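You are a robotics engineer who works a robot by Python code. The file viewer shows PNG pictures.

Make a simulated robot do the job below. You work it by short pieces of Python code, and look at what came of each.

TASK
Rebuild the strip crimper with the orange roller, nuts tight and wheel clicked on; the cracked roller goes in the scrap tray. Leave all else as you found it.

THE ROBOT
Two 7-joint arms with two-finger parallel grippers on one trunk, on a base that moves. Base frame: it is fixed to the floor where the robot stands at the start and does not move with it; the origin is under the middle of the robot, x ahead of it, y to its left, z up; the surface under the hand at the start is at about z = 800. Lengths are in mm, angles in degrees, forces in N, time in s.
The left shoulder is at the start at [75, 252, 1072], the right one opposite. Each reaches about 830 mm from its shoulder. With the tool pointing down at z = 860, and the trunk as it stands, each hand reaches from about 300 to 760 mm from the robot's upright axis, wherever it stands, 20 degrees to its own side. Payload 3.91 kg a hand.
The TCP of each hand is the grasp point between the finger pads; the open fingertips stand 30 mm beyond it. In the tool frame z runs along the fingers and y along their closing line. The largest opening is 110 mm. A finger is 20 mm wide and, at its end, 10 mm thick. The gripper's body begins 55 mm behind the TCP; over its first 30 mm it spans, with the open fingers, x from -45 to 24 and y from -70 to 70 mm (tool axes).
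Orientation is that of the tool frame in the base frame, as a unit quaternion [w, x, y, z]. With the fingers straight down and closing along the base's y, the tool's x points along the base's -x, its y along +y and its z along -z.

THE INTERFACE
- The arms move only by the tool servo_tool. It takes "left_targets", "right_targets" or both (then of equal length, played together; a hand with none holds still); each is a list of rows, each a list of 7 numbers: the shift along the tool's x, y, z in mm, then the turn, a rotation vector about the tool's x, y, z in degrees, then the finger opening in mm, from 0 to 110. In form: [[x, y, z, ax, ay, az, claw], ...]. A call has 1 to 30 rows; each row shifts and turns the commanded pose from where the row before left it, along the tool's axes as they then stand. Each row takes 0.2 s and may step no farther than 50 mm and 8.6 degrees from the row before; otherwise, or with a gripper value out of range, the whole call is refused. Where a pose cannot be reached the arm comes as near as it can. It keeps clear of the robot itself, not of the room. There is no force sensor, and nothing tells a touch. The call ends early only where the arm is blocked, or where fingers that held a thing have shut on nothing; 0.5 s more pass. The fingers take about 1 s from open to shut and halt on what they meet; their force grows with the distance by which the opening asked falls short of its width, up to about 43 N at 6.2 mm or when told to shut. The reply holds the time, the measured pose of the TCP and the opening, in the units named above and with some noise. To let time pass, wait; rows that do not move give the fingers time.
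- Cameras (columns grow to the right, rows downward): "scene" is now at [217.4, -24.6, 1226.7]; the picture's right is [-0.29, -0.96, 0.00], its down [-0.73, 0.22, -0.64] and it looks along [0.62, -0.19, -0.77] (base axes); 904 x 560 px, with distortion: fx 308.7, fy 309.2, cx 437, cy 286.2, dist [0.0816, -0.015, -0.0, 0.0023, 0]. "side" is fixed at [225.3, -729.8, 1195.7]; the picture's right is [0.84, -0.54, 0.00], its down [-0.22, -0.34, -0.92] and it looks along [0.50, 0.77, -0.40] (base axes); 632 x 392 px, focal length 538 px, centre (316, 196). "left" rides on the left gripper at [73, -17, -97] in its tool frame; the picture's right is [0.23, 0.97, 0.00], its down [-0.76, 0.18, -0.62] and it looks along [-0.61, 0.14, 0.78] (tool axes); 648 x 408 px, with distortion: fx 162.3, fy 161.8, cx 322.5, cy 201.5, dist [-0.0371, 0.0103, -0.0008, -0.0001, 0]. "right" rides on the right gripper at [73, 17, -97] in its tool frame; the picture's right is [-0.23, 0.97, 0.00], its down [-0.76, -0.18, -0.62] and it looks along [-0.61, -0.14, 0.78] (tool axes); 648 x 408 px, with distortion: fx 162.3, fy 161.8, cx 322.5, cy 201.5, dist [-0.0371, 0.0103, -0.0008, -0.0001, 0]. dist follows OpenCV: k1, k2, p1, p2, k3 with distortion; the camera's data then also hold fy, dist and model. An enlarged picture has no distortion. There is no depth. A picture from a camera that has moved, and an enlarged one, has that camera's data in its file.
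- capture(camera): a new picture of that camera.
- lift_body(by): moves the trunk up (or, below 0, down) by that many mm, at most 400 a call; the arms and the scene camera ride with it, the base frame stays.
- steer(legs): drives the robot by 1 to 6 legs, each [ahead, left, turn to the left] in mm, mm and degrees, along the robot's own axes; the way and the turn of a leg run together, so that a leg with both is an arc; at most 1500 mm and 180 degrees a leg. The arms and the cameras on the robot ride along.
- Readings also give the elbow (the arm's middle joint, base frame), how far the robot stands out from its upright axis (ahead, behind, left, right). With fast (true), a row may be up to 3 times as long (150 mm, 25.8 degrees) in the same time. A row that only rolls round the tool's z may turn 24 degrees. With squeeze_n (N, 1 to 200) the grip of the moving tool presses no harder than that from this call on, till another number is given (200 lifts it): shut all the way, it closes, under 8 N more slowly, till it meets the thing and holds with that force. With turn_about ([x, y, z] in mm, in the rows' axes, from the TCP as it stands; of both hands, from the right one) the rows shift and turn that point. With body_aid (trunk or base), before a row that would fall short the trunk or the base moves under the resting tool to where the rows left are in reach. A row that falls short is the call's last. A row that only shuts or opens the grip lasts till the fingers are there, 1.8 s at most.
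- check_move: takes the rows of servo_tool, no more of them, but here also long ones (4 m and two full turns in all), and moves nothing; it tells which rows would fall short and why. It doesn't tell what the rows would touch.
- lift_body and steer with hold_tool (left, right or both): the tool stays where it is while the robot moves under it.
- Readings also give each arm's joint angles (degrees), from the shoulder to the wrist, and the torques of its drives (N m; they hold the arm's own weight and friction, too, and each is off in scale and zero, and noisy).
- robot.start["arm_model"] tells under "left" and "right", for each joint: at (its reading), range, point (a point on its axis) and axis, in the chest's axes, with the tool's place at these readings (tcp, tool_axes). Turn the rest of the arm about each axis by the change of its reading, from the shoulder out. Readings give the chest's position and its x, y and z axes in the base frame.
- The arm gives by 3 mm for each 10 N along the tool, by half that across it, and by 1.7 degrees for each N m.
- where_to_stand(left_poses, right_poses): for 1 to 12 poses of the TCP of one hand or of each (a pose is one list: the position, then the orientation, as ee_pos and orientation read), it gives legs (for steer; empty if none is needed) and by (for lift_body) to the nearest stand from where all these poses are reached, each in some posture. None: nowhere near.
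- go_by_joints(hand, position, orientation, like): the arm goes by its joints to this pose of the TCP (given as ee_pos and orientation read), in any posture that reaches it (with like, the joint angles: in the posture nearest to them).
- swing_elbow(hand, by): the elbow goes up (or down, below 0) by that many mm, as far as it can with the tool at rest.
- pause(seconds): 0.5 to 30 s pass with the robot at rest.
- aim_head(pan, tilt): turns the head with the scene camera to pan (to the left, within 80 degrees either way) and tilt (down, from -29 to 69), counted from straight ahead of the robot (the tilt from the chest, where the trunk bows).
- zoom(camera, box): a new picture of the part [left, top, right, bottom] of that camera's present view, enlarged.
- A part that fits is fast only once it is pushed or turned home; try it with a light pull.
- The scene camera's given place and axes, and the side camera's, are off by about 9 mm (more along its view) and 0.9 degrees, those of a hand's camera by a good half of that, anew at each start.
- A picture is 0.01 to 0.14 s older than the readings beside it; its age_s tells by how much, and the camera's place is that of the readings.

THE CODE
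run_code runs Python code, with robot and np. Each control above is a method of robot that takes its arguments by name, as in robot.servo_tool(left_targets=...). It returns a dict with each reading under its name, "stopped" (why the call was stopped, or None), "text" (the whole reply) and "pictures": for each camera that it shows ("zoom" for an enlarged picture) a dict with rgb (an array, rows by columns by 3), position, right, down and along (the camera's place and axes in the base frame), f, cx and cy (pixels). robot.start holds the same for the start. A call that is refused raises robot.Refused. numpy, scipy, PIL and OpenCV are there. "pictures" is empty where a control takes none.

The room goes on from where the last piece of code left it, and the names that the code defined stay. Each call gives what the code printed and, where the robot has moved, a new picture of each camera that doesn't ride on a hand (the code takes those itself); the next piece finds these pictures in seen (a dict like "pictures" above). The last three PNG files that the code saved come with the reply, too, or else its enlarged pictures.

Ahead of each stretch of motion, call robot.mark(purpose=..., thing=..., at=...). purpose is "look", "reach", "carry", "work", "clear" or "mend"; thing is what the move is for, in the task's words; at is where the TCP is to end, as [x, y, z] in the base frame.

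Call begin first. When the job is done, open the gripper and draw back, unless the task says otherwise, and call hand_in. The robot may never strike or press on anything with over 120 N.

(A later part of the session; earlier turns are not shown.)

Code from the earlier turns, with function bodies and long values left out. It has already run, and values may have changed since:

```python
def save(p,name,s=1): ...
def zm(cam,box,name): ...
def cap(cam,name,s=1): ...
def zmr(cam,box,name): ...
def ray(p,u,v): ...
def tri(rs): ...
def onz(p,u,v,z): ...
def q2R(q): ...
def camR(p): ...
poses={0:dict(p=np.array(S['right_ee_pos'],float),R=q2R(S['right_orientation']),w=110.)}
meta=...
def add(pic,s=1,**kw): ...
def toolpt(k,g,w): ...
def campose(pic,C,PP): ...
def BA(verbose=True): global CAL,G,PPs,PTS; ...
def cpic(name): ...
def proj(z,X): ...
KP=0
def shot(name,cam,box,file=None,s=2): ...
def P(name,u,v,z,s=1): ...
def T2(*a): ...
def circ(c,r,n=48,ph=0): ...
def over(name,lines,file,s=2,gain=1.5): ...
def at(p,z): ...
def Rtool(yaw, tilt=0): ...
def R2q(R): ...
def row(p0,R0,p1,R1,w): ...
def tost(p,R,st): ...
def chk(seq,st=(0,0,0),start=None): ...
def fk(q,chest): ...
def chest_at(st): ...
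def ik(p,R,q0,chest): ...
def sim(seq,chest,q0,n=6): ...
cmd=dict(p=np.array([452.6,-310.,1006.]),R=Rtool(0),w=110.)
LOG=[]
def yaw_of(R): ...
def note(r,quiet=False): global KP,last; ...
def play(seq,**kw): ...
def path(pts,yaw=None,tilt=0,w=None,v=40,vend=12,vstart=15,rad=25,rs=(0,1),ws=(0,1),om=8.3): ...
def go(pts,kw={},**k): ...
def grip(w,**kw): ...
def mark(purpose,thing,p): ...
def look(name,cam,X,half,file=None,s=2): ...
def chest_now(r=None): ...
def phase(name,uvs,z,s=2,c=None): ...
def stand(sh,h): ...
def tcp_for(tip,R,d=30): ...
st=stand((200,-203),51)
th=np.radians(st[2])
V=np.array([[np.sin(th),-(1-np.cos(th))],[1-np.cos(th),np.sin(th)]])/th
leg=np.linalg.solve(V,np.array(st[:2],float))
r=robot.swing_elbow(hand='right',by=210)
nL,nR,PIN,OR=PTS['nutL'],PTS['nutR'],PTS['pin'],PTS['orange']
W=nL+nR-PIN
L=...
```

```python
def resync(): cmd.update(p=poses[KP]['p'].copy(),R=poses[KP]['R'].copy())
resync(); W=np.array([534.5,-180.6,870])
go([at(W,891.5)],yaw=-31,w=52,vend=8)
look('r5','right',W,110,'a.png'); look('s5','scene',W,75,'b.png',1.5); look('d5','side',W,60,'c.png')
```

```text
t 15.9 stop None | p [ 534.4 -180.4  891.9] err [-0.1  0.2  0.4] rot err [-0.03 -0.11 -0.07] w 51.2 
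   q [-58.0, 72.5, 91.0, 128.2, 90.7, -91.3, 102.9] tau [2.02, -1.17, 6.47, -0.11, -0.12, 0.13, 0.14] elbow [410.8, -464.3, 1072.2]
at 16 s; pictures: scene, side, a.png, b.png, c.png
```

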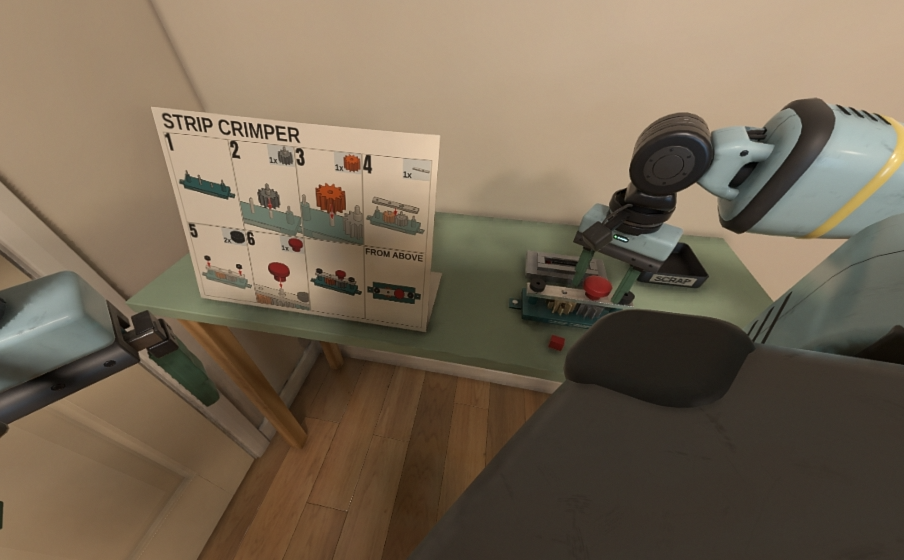

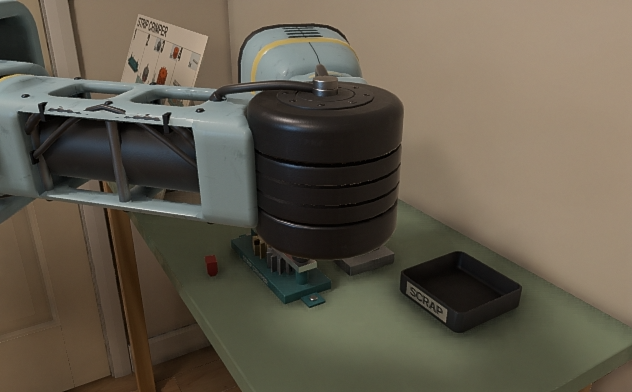

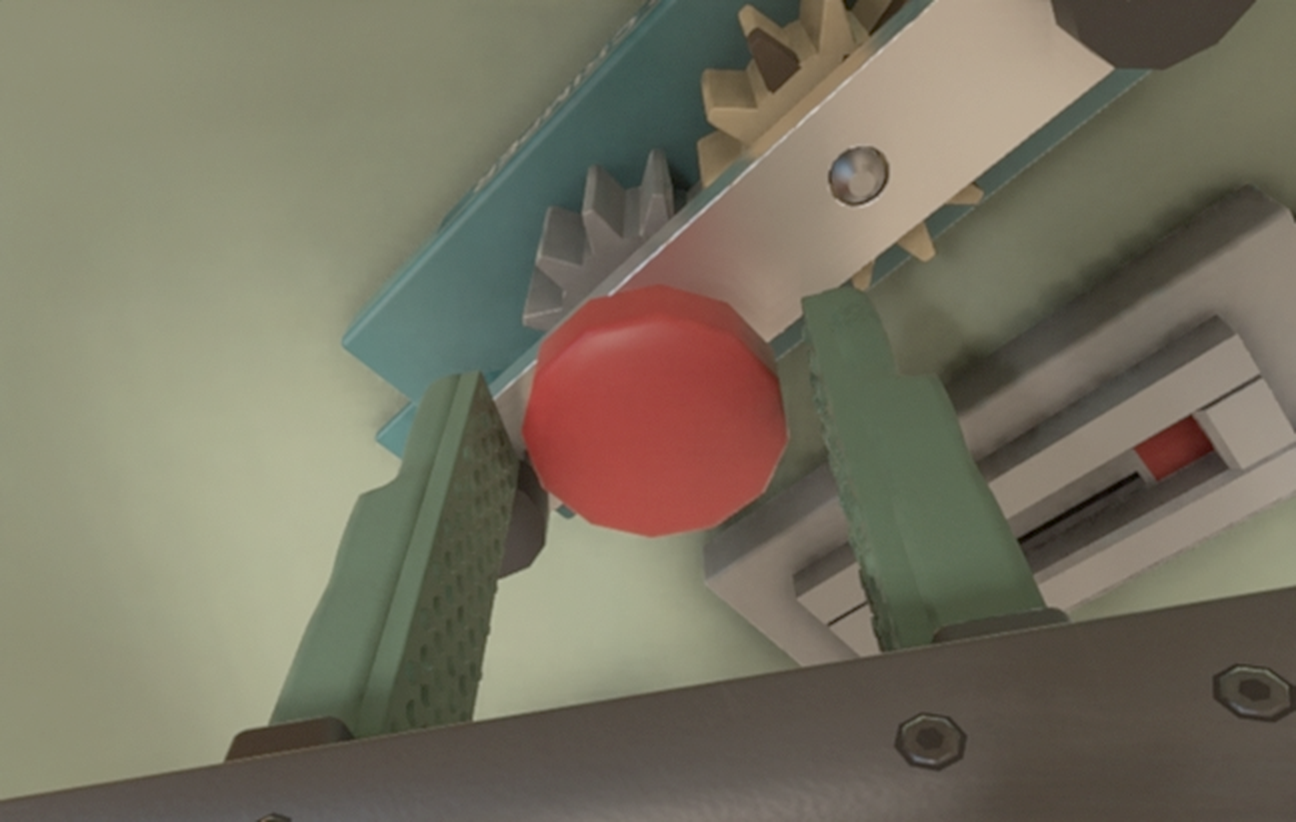

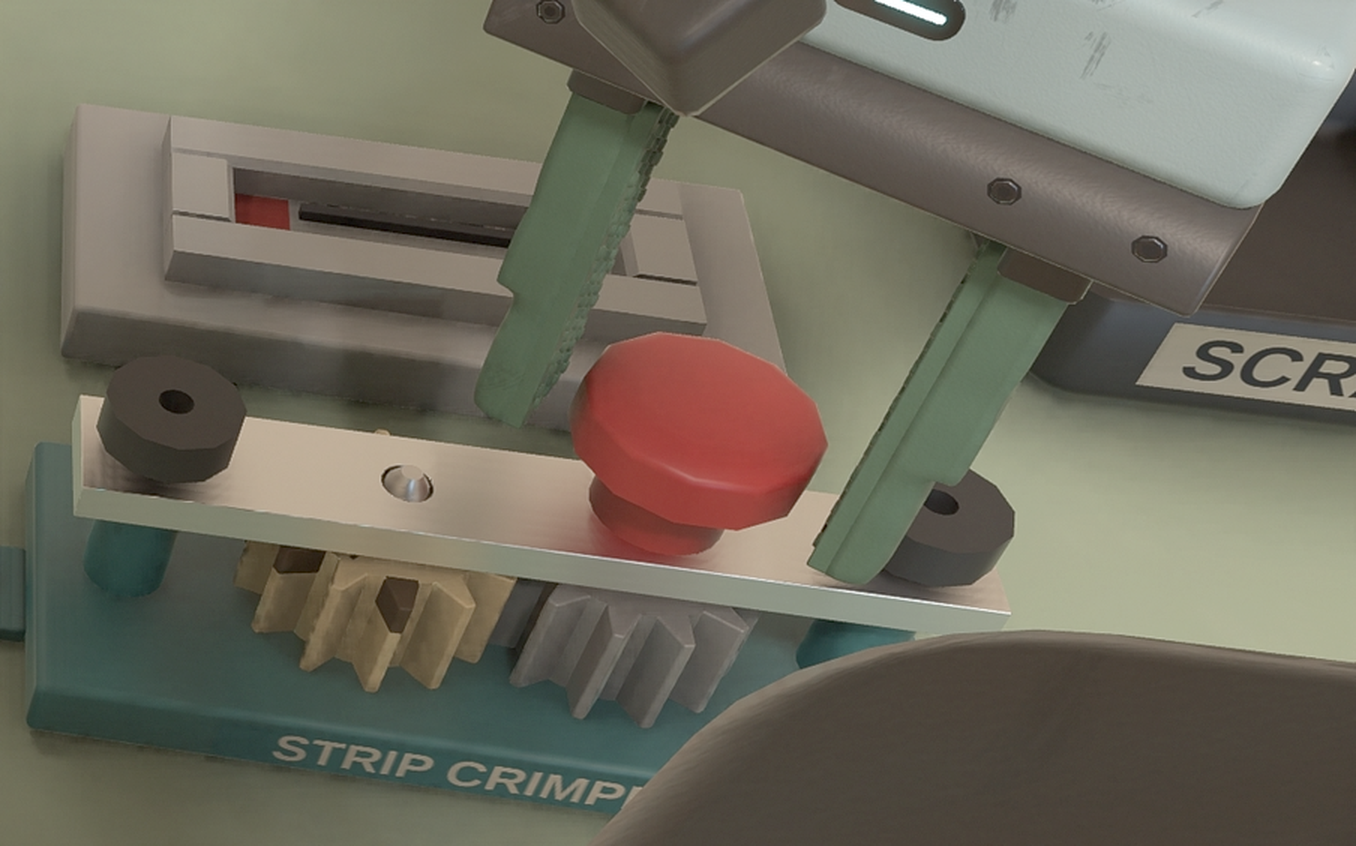

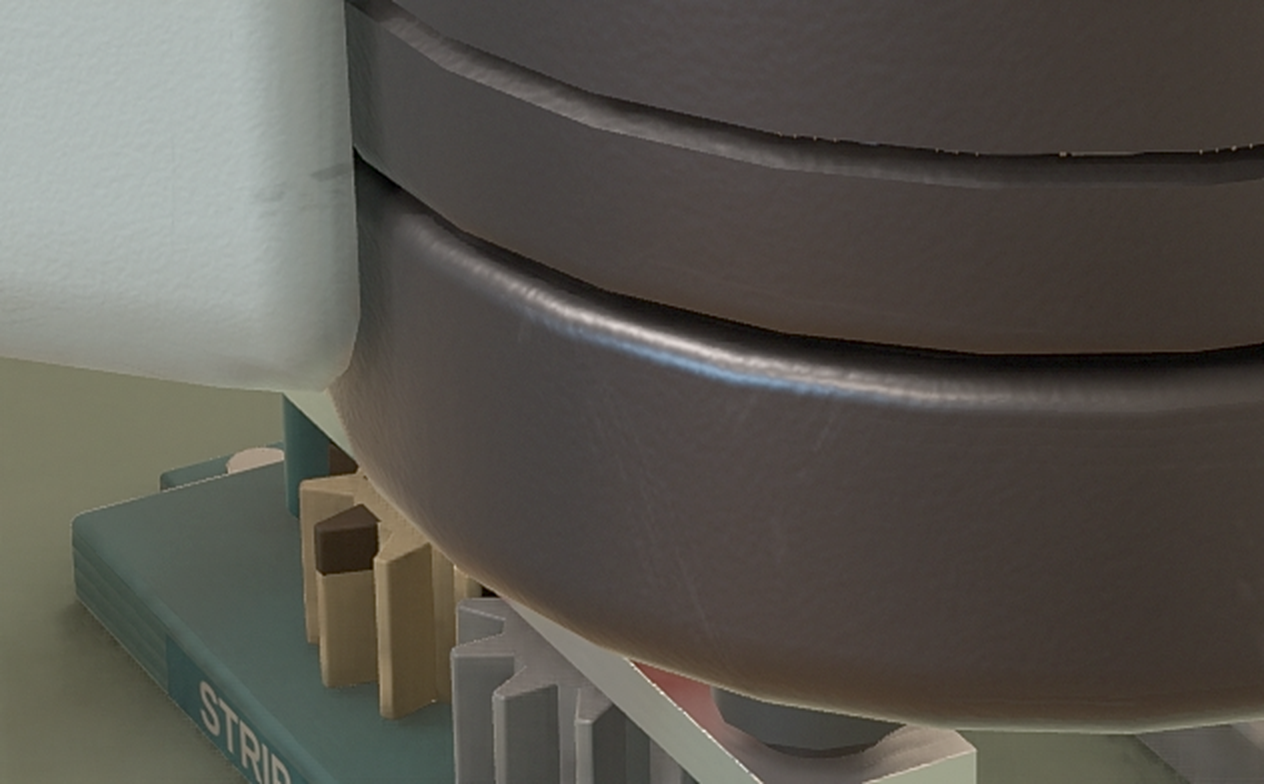

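```python
grip(0)
look('r6','right',W,70,'a.png'); kW=KP
mark('work','wheel',at(W,930))
go([at(W,930)],v=6,vstart=4,vend=6)
look('r7','right',at(W,908.5),70,'b.png'); look('s7','scene',at(W,875),75,'c.png',1.5)
```

```text
t 16.8 stop None | p [ 534.2 -180.5  891.8] err [-0.3  0.1  0.3] rot err [-0.03 -0.11 -0.07] w 39.7 
   q [-58.1, 72.5, 91.0, 128.3, 90.7, -91.3, 102.9] tau [2.46, -0.79, 6.57, -0.72, -0.06, 0.06, 0.08] elbow [408.4, -461.7, 1074.2]
t 18.6 stop None | p [ 533.9 -182.   929.9] err [-0.6 -1.4 -0.1] rot err [-0.06 -0.22 -0.07] w 39.7 
   q [-48.1, 73.3, 91.7, 127.6, 94.6, -100.9, 103.4] tau [3.2, 2.43, 6.47, -0.84, -0.04, -0.09, 0.09] elbow [414.6, -460.1, 1059.1]
at 19 s; pictures: scene, side, a.png, b.png, c.png
```

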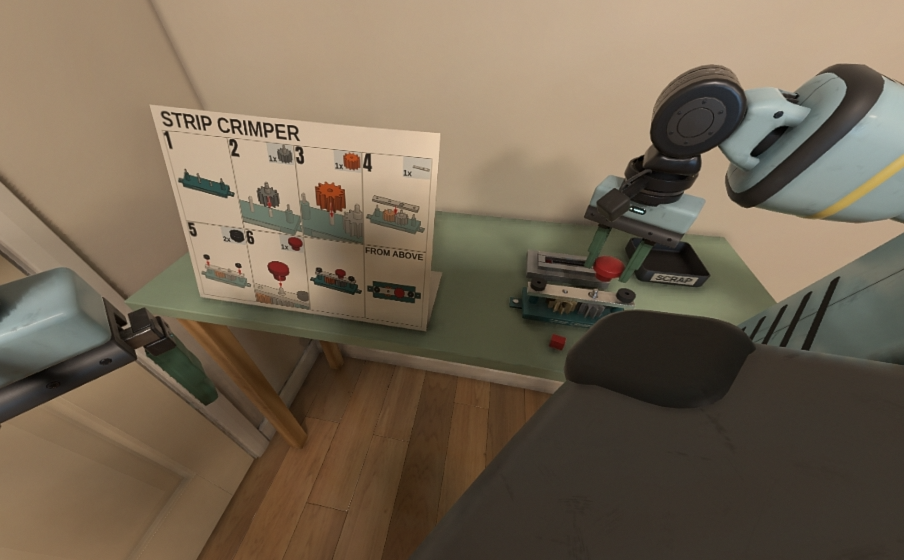

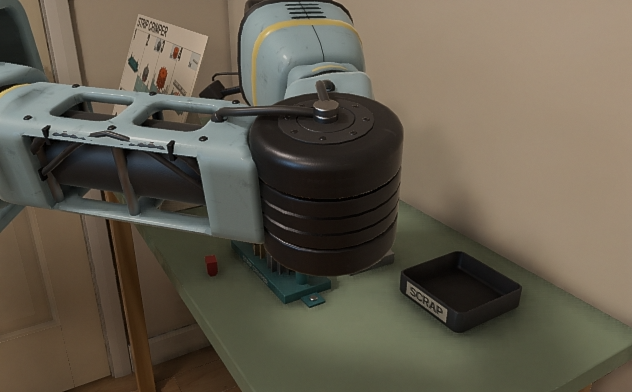

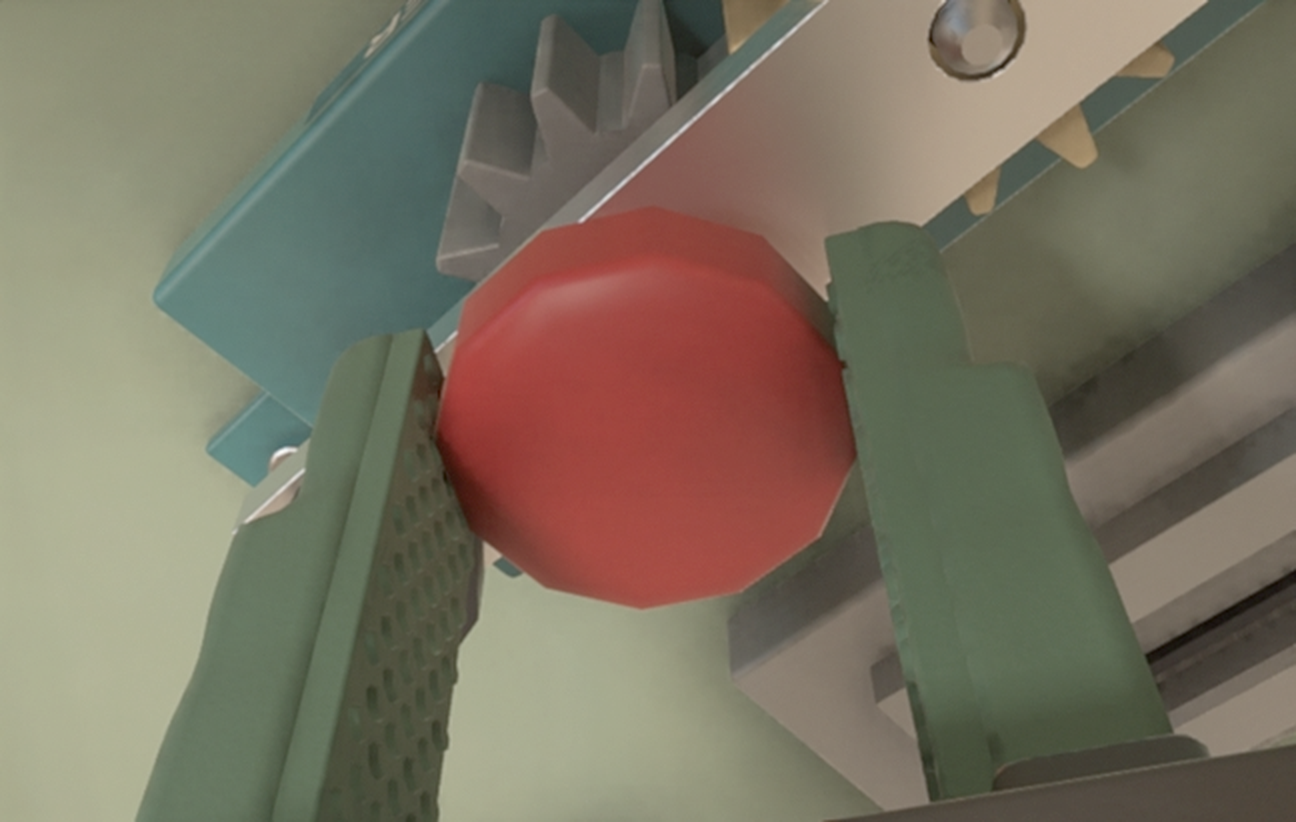

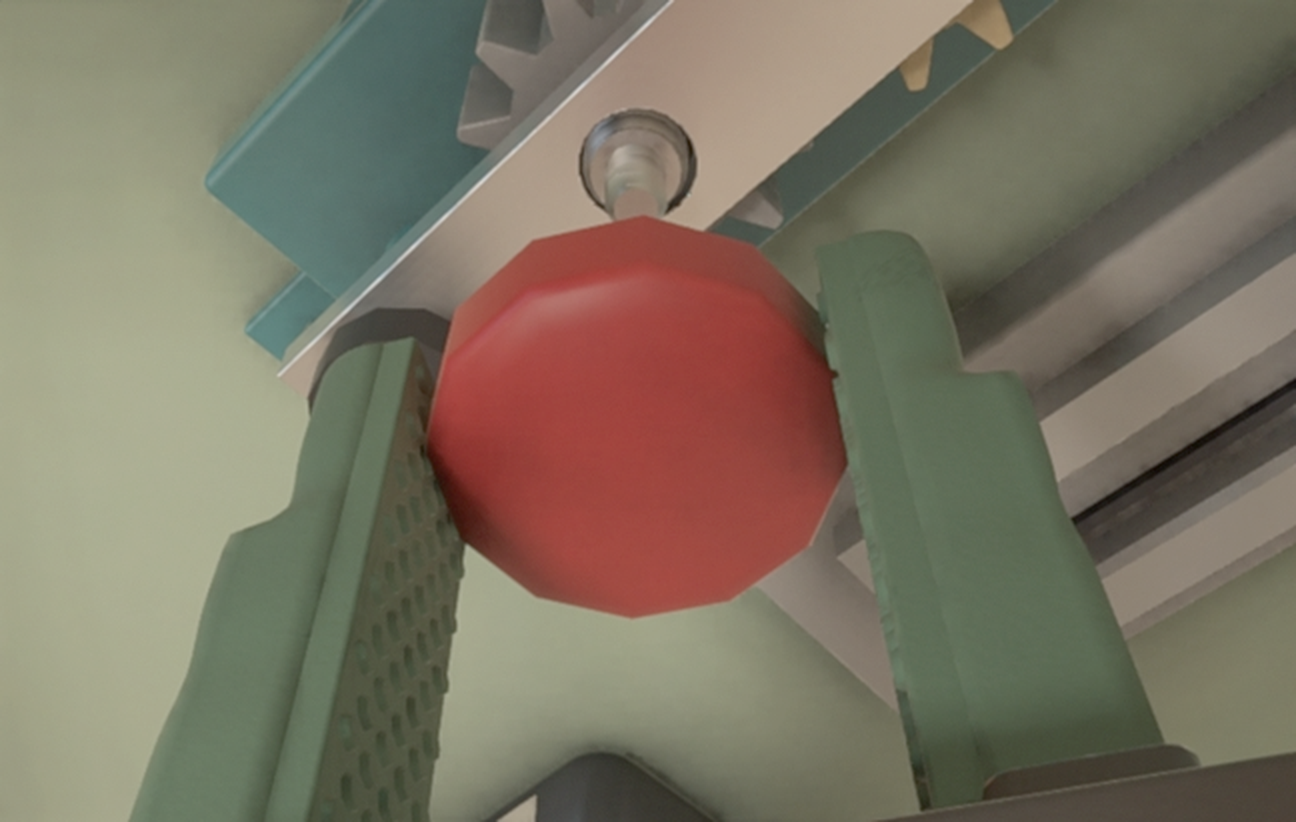

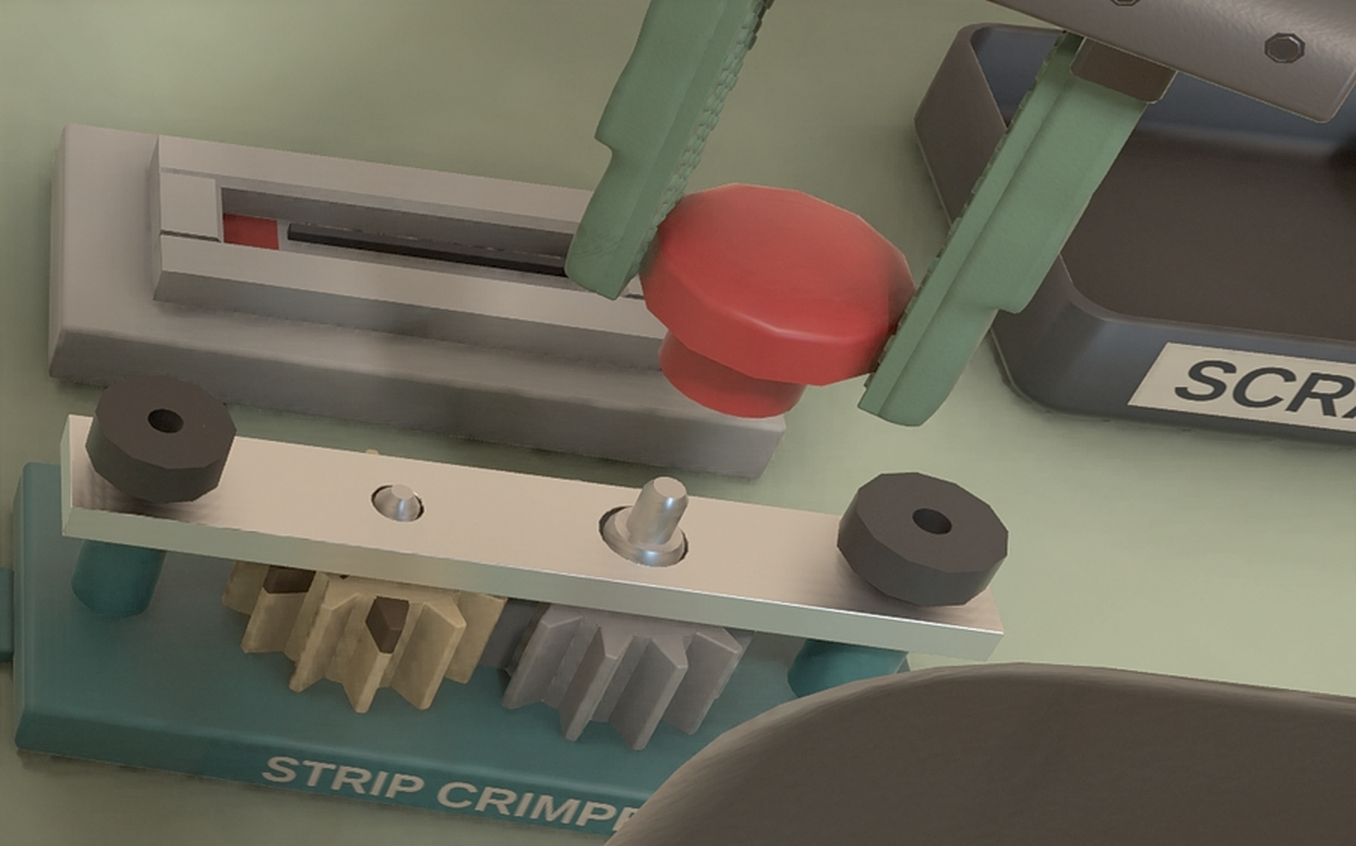

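```python
print('table',T2(('s1',801,383,1),('d1',655,729,2)),T2(('s1',172,518,1),('s4',165,713,1.5)),T2(('s3',187,465,1.5),('s4',193,405,1.5)))
print(last['chest position'],[l[1]['chest position'] for l in LOG[-4:]])
WS=np.array([583,-350,843.5])
print(chk([(at(WS,925),Rtool(-61)),(WS,Rtool(-61)),([585,-285,834],Rtool(200)),([520,-365,831],Rtool(90))],start=(cmd['p'],cmd['R']))['text'])
mark('carry','wheel',WS)
go([at(WS,925),at(WS,848)],yaw=-61,rs=(0,.7),rad=40)
look('r8','right',at(WS,820),110,'a.png'); look('s8','scene',at(WS,820),75,'b.png',1.5); look('d8','side',at(WS,820),60,'c.png')
```

```text
table (array([ 499.08, -242.38,  799.99]), [0.7, 0.7]) (array([502.59, -73.69, 800.05]), [0.1, 0.1]) (array([616.65, -84.79, 795.76]), [0.4, 0.4])
[-5.5, -57.9, 1081.7] [[-6.4, -57.5, 1083.0], [-6.2, -57.5, 1084.2], [-6.3, -57.6, 1084.2], [-5.5, -57.9, 1081.7]]
right hand would fall short: row 3, 4 (row 3: joint 6, 7 at its end (1 is at the shoulder); short by 17.0 mm and 25.0 degrees; another posture of the arm reaches the last pose; with body_aid the robot looks for a place from which the rows are in reach)
t 20.5 stop None | p [ 583.4 -349.4  846.9] err [ 0.4  0.6 -1.1] rot err [0.02 0.26 0.17] w 39.7 
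   q [-48.0, 54.6, 80.1, 111.0, 84.1, -90.9, 98.1] tau [-1.64, 2.64, 7.83, 0.59, -0.03, -0.01, 0.05] elbow [321.1, -514.2, 1036.7]
at 21 s; pictures: scene, side, a.png, b.png, c.png
```

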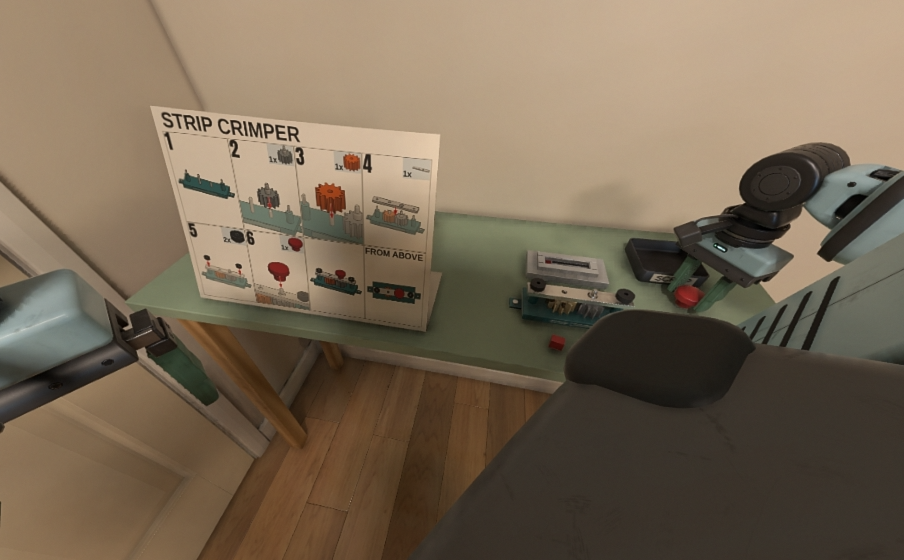

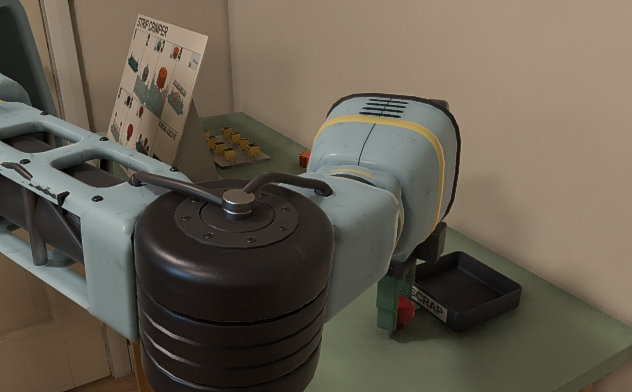

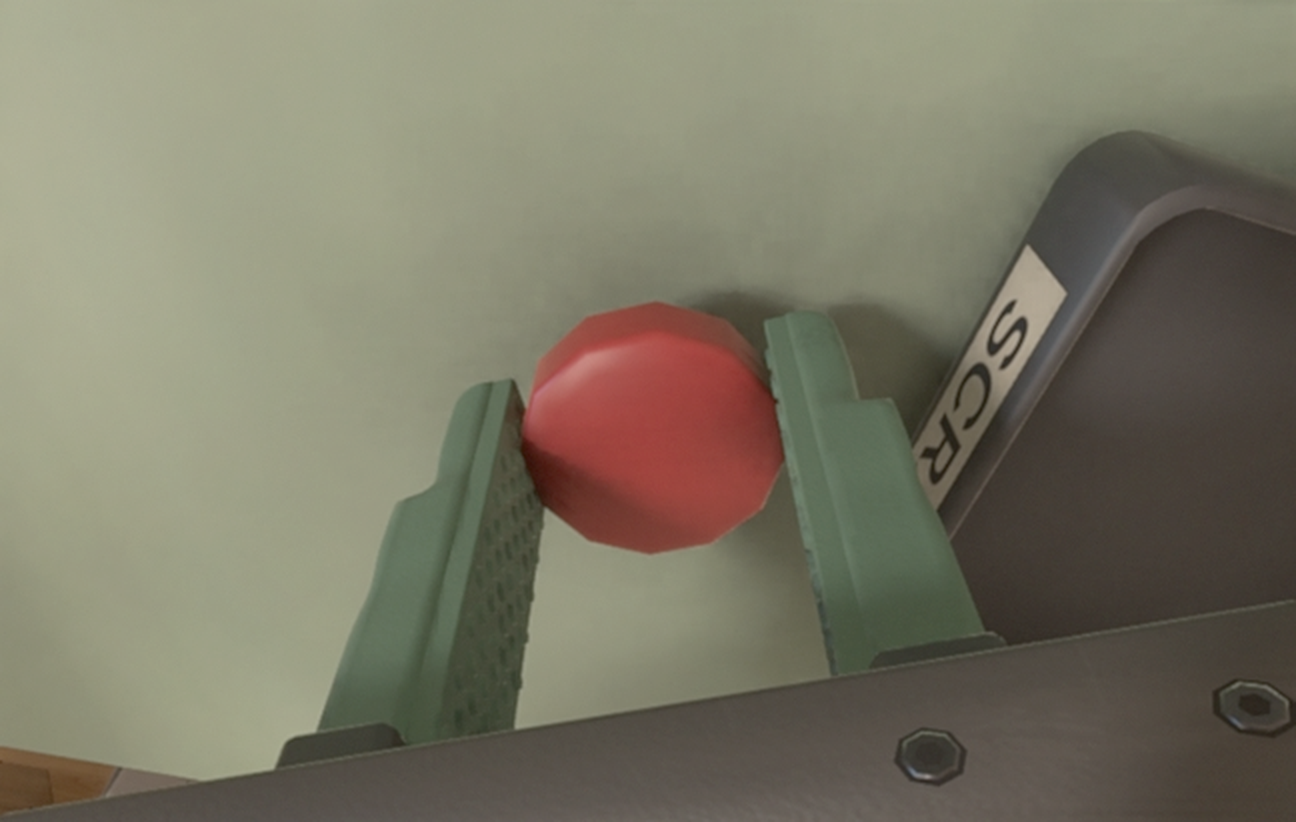

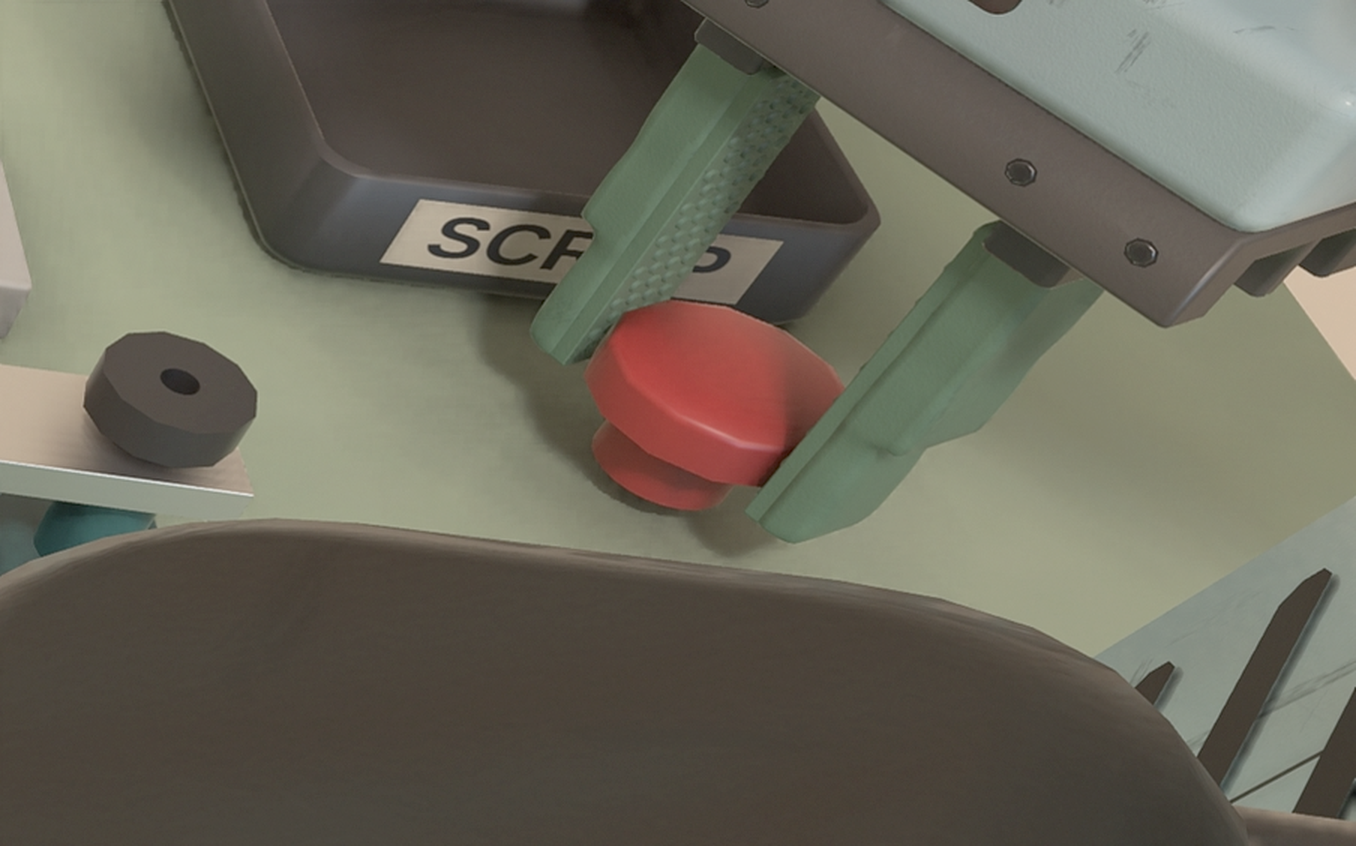

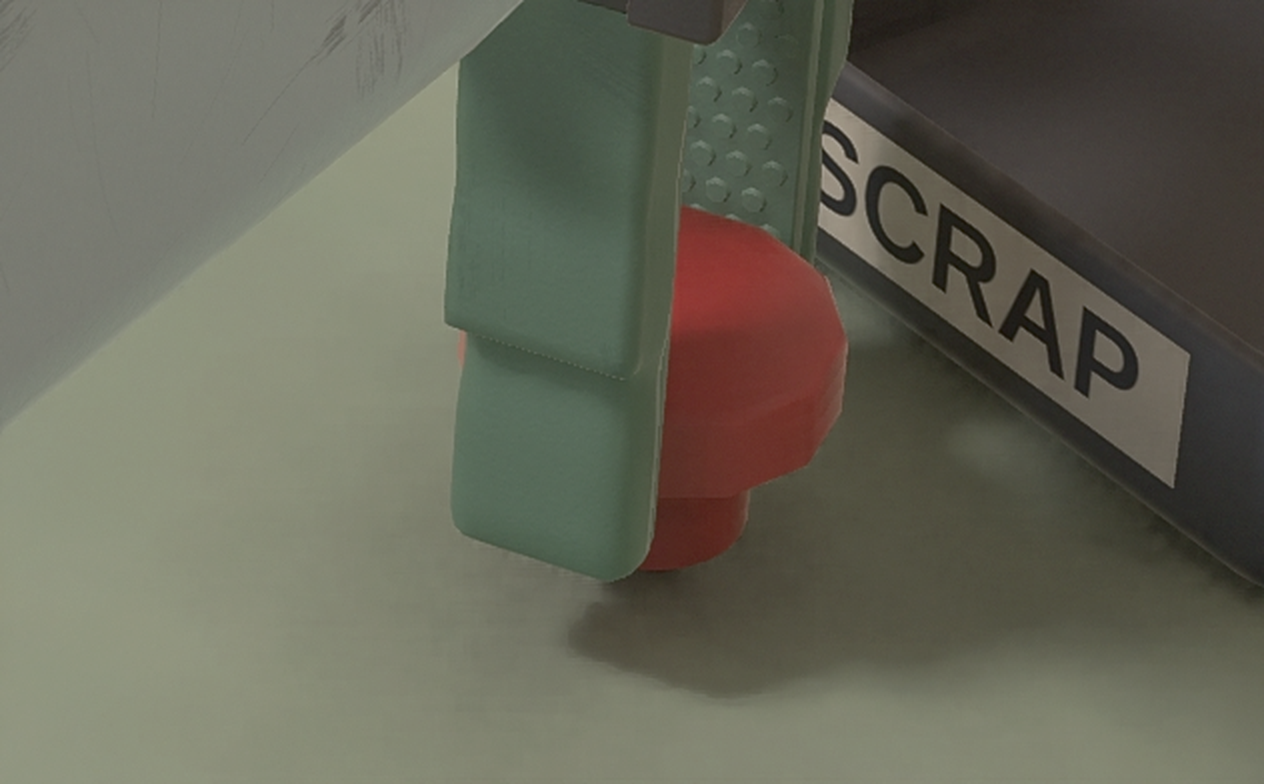

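```python
go([at(WS,843.6)],vend=5)
kWS=KP
mark('clear','wheel',at(WS,880))
grip(52); kWS2=KP
mark('reach','right nut',at(nR,878))
go([at(WS,910),at(nR,910),at(nR,895)],yaw=-90,w=38,rs=(.25,.9),ws=(.3,.8),rad=30,vend=8)
look('r9','right',nR+[0,15,0],110,'a.png'); look('s9','scene',nR+[20,-40,0],85,'b.png',1.5); look('d9','side',at(WS,820),55,'c.png')
```

```text
t 21.1 stop None | p [ 582.5 -351.6  842.7] err [-0.5 -1.6 -0.9] rot err [0.02 0.26 0.17] w 39.7 
   q [-47.9, 54.5, 79.3, 110.8, 83.8, -90.3, 97.9] tau [-1.89, 2.76, 7.09, 0.42, -0.13, 0.08, 0.1] elbow [320.0, -513.9, 1036.7]
t 21.7 stop None | p [ 582.4 -351.3  842.7] err [-0.6 -1.3 -0.9] rot err [0.02 0.26 0.17] w 51.9 
   q [-47.9, 54.5, 79.3, 110.8, 83.7, -90.3, 98.0] tau [-1.66, 2.71, 7.5, 0.51, -0.03, 0.04, -0.02] elbow [320.0, -513.9, 1036.7]
t 23.6 stop None | p [ 533.6 -227.9  892.9] err [-0.02 -1.19 -2.1 ] rot err [ 0.08  0.08 -0.16] w 38.1 
   q [-47.2, 64.4, 85.0, 128.2, 89.5, -97.0, 154.0] tau [0.91, 2.77, 6.55, -0.25, 0.04, 0.03, 0.08] elbow [373.4, -488.0, 1045.0]
at 24 s; pictures: scene, side, a.png, b.png, c.png
```

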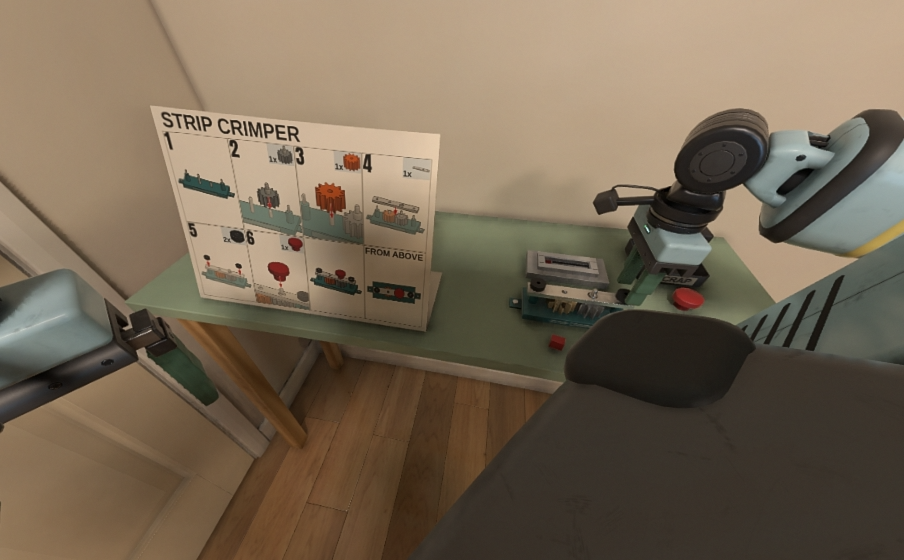

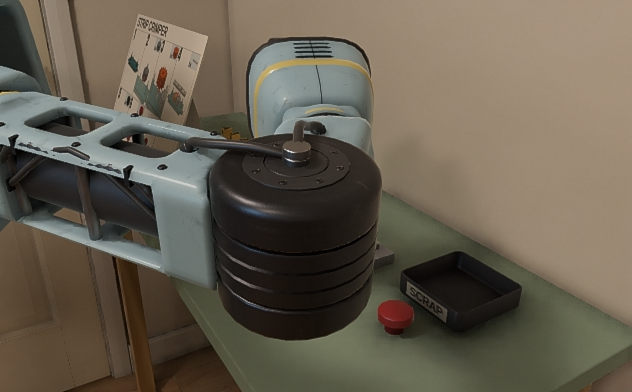

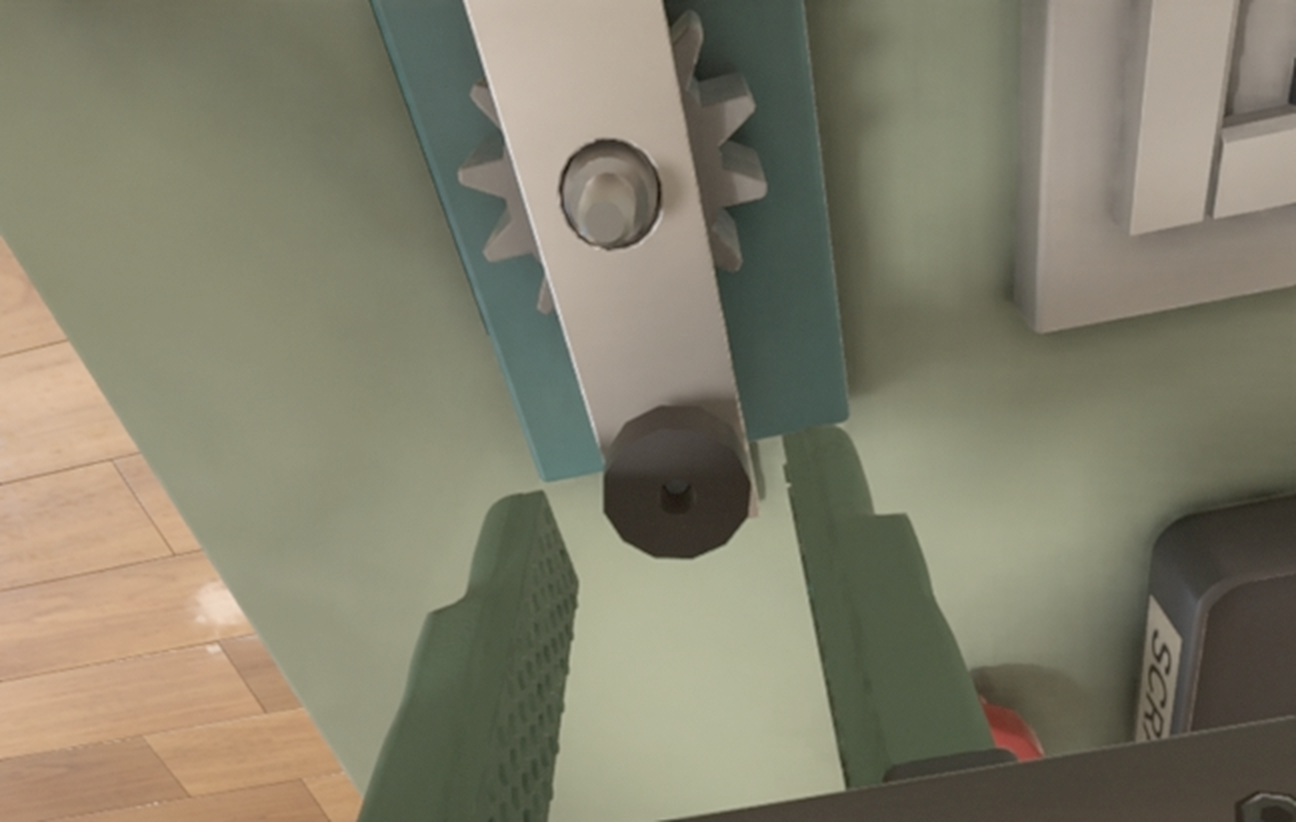

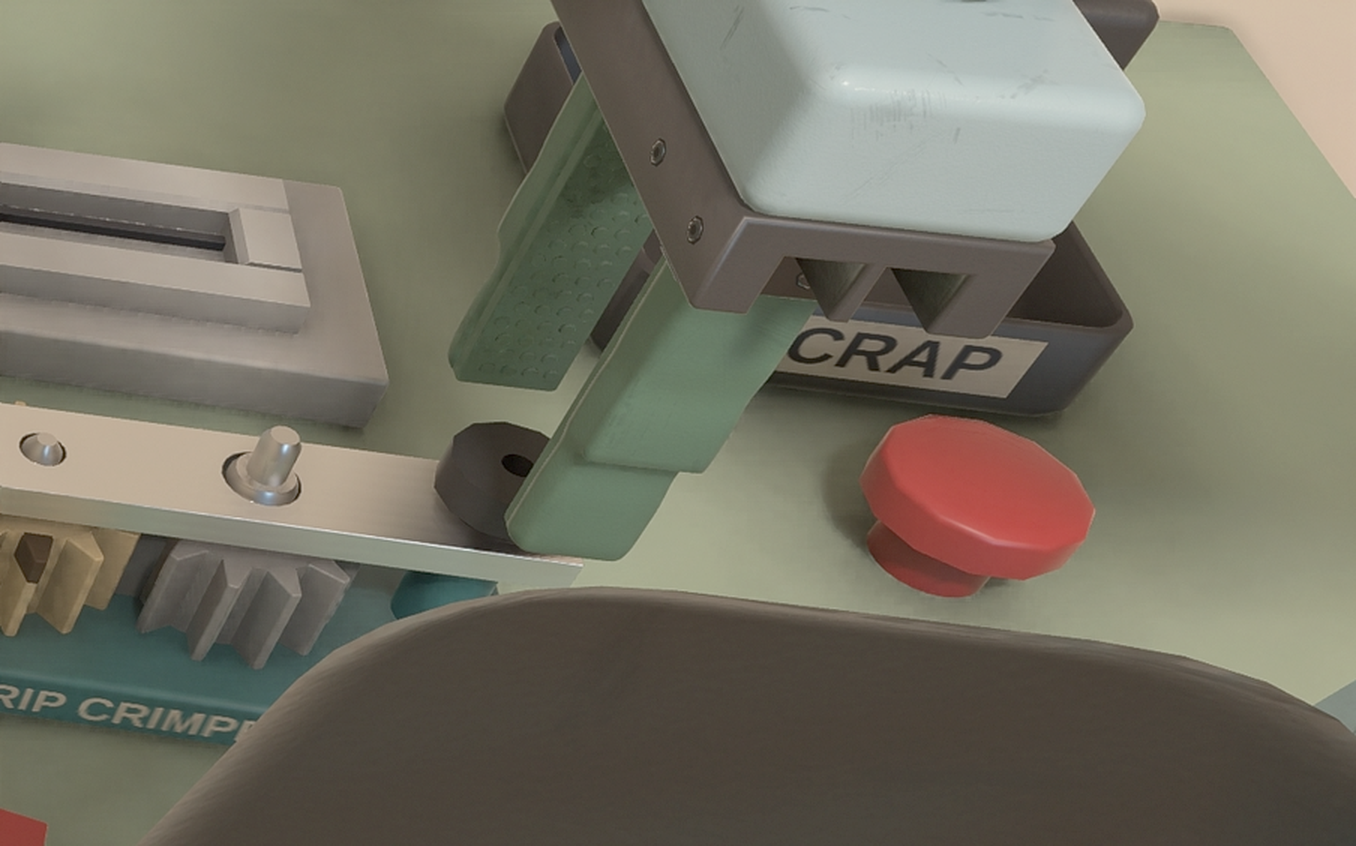

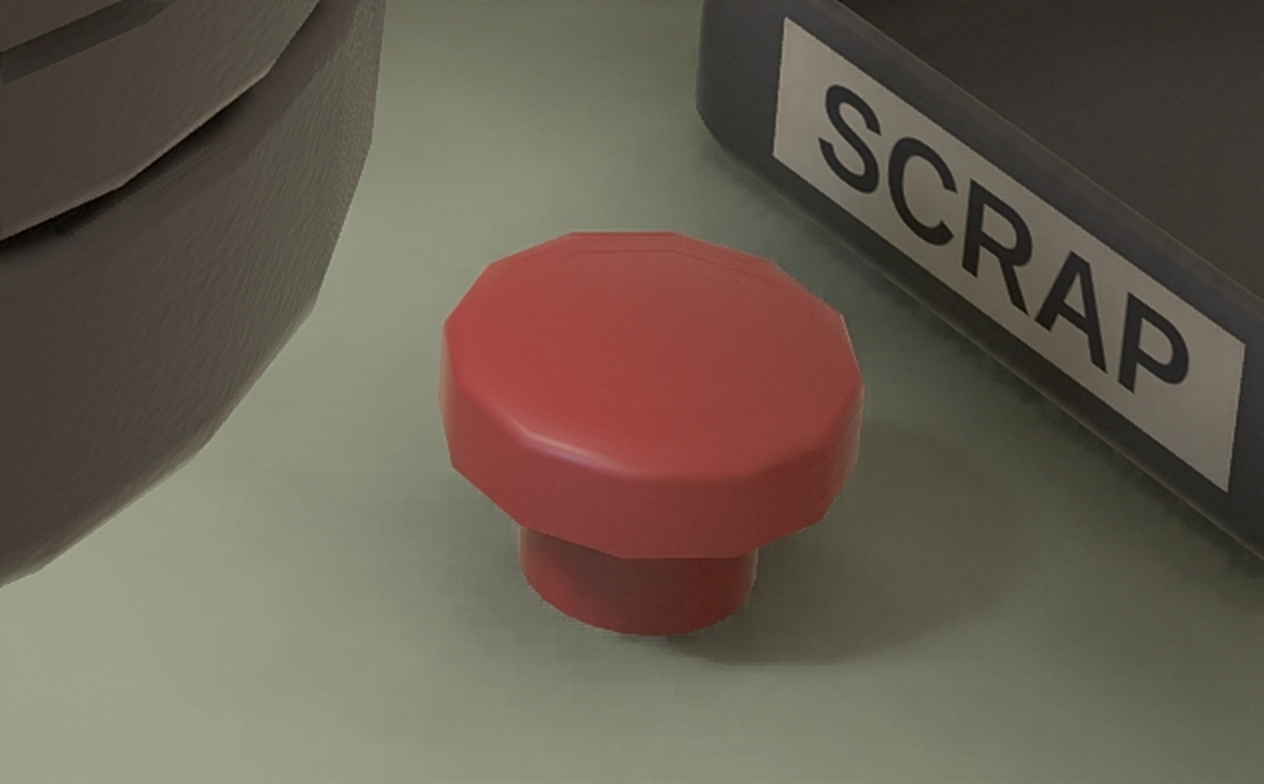

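```python
add('r9',2,nutR=(677,497),shaft=(604,222),baseFR=(543,481),T_mf=(542,490),T_mb=(579,581),T_pf=(782,436))
add('s9',1.5,shaft=(284,436),pin=(45,439),barFR=(583,566),T_pf=(456,380),T_pb=(555,391),T_m1=(657,152),T_m2=(695,229))
add('s7',1.5,shaft=(667,487),pin=(401,491),nutL=(166,420),nutR=(932,521),barFL=(69,507),barFR=(1003,631),T_pf=(613,300),T_mf=(858,405),T_m2=(1284,47))
add('r5',2,pin=(860,181),baseFR=(342,344),T_mf=(480,371),T_pf=(802,297),T_p1=(930,740),T_p2=(1255,692))
BA()
nL,nR,PIN,OR,SH=PTS['nutL'],PTS['nutR'],PTS['pin'],PTS['orange'],PTS['shaft']
def intool(name,u,v,z,s=2):
    k=meta[name][1]; p,R=PPs.get(k,(poses[k]['p'],poses[k]['R'])); X=P(name,u,v,z,s); return X,R.T@(X-p)
print(intool('r9',677,497,nR[2]))
for l in LOG[-7:]:
    r=l[1]; print(np.array(r['right_ee_pos'])-l[0]['p'],fk(np.array(r['right_joint angles']),chest_now(r))[0]-l[0]['p'],r['chest position'])
```

```text
cost 65.44111536947547
scene [-4.03  7.84  1.56  0.74  0.05 -0.42] [0.7  0.96 0.6  0.11 0.08 0.03]
side [ 4.95  1.52 -0.39 -0.13 -0.12 -0.37] [0.98 1.01 1.13 0.08 0.09 0.11]
left [2.24 1.71 1.81 0.01 0.46 0.09] [1.18 1.43 1.93 0.23 0.25 0.16]
right [ 6.36  2.13 -7.08  0.04 -0.67  0.69] [0.34 0.15 0.53 0.11 0.06 0.06]
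g [  9.67  30.09  23.52  25.18  46.03 -63.94   0.88]
pose 0 [ 0.05 -0.71  0.01 -0.04 -0.1  -0.03]
pose 1 [-0.    0.26 -0.11  0.    0.04  0.  ]
pose 5 [-0.39 -0.25 -0.14  0.01  0.01 -0.06]
pose 6 [-0.26 -0.26 -0.21  0.    0.01  0.01]
pose 8 [0.23 0.56 0.14 0.   0.02 0.02]
pose 12 [0.05 0.22 0.36 0.03 0.02 0.01]
nutL [537.22 -90.92 859.18] [0.33 0.25 0.59]
nutR [ 533.8  -226.98  859.09] [0.28 0.25 0.58]
pin [ 536.33 -136.65  848.88] [0.34 0.24 0.63]
boltL [538.15 -61.6  805.74] [0.39 0.28 0.65]
boltR [ 533.09 -256.03  805.71] [0.34 0.29 0.65]
barFL [525.04 -75.38 845.5 ] [0.34 0.25 0.6 ]
barFR [ 520.77 -241.52  845.61] [0.29 0.26 0.59]
barBR [ 546.62 -241.86  845.65] [0.42 0.38 0.62]
baseFL [503.75 -73.58 811.8 ] [0.35 0.28 0.64]
baseFR [ 499.76 -242.25  811.95] [0.29 0.28 0.62]
orange [788.18 157.42 824.24] [2.93 3.37 2.21]
shaft [ 534.91 -181.37  858.88] [0.36 0.29 0.64]
[('pin', 'r3', array([0.65, 0.24])), ('baseFR', 'r1', array([0.35, 1.06])), ('T_pb', 'rf', array([-0.65, -1.19]))]
(array([ 534.17, -226.93,  859.09]), array([ 0.68,  0.57, 34.17]))
[-0.1  0.2  0.4] [-0.03 -0.09 -0.94] [-6.2, -57.5, 1084.2]
[-0.3  0.1  0.3] [-0.82 -0.23 -1.34] [-6.3, -57.6, 1084.2]
[-0.6 -1.4 -0.1] [ 0.19 -1.03  0.52] [-5.5, -57.9, 1081.7]
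[ 0.4  0.6 -1.1] [-0.23  0.81 -0.22] [-7.3, -57.3, 1082.5]
[-0.5 -1.6 -0.9] [-0.34 -0.45 -0.56] [-7.3, -57.4, 1082.4]
[-0.6 -1.3 -0.9] [-0.14 -0.61 -0.49] [-7.3, -57.3, 1082.4]
[-0.02 -1.19 -2.1 ] [-1.38 -0.01 -1.36] [-7.4, -57.4, 1082.4]
at 24 s; pictures: none, as the robot has not moved
```

```python
def rel(t):
    """command that brings the measured TCP to t"""
    return cmd['p']+np.array(t,float)-poses[KP]['p']
def roll(to,step=22,w=None,dz=0,**kw):
    y0=cmd['yaw']; d=to-y0; sg=np.sign(d); w=cmd['w'] if w is None else w
    if abs(d)>50:
        n=int(np.ceil((abs(d)-16)/step)); st_=[8]+[(abs(d)-16)/n]*n+[8]
    else:
        n=int(np.ceil(abs(d)/8)); st_=[abs(d)/n]*n
    seq=[];y=y0;p=cmd['p'].copy()
    for i,s_ in enumerate(st_):
        y+=sg*s_
        if i==0: p=p+[0,0,dz/2]
        if i==len(st_)-1: p=p+[0,0,dz/2]
        seq.append((p,Rtool(y),w))
    cmd['yaw']=to
    return play(seq,**kw)
go([rel([533.9,-227.1,877.7])],vend=6)
grip(0); kNR=KP
look('r10','right',nR,70,'a.png'); look('s10','scene',nR,75)
mark('work','right nut',at(nR,879))
roll(210,dz=1.2)
look('r11','right',nR,70,'b.png'); look('s11','scene',nR,75,'c.png',1.5)
```

```text
t 24.3 stop None | p [ 534.5 -227.   879.6] err [ 0.58 -1.09 -0.2 ] rot err [ 0.08  0.08 -0.16] w 38.1 
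   q [-47.7, 64.4, 82.4, 128.0, 87.8, -94.5, 153.9] tau [0.64, 1.44, 6.63, -0.14, -0.08, 0.06, 0.06] elbow [373.4, -488.0, 1045.0]
t 24.9 stop None | p [ 534.  -227.1  879.6] err [ 0.08 -1.19 -0.2 ] rot err [ 0.16  0.16 -0.16] w 24.7 
   q [-47.7, 64.3, 82.4, 128.0, 87.9, -94.5, 153.8] tau [0.82, 1.57, 6.86, -0.76, -0.33, 0.2, 0.13] elbow [373.4, -488.0, 1045.0]
t 28.3 stop None | p [ 533.7 -226.2  880.7] err [-0.22 -0.29 -0.3 ] rot err [ 0.25 -0.05  0.13] w 24.7 
   q [-47.5, 64.2, 82.7, 128.2, 87.8, -94.7, -146.4] tau [1.24, 3.65, 6.13, 0.01, 0.36, 0.33, 0.02] elbow [370.2, -489.1, 1043.9]
at 28 s; pictures: scene, side, a.png, b.png, c.png
```

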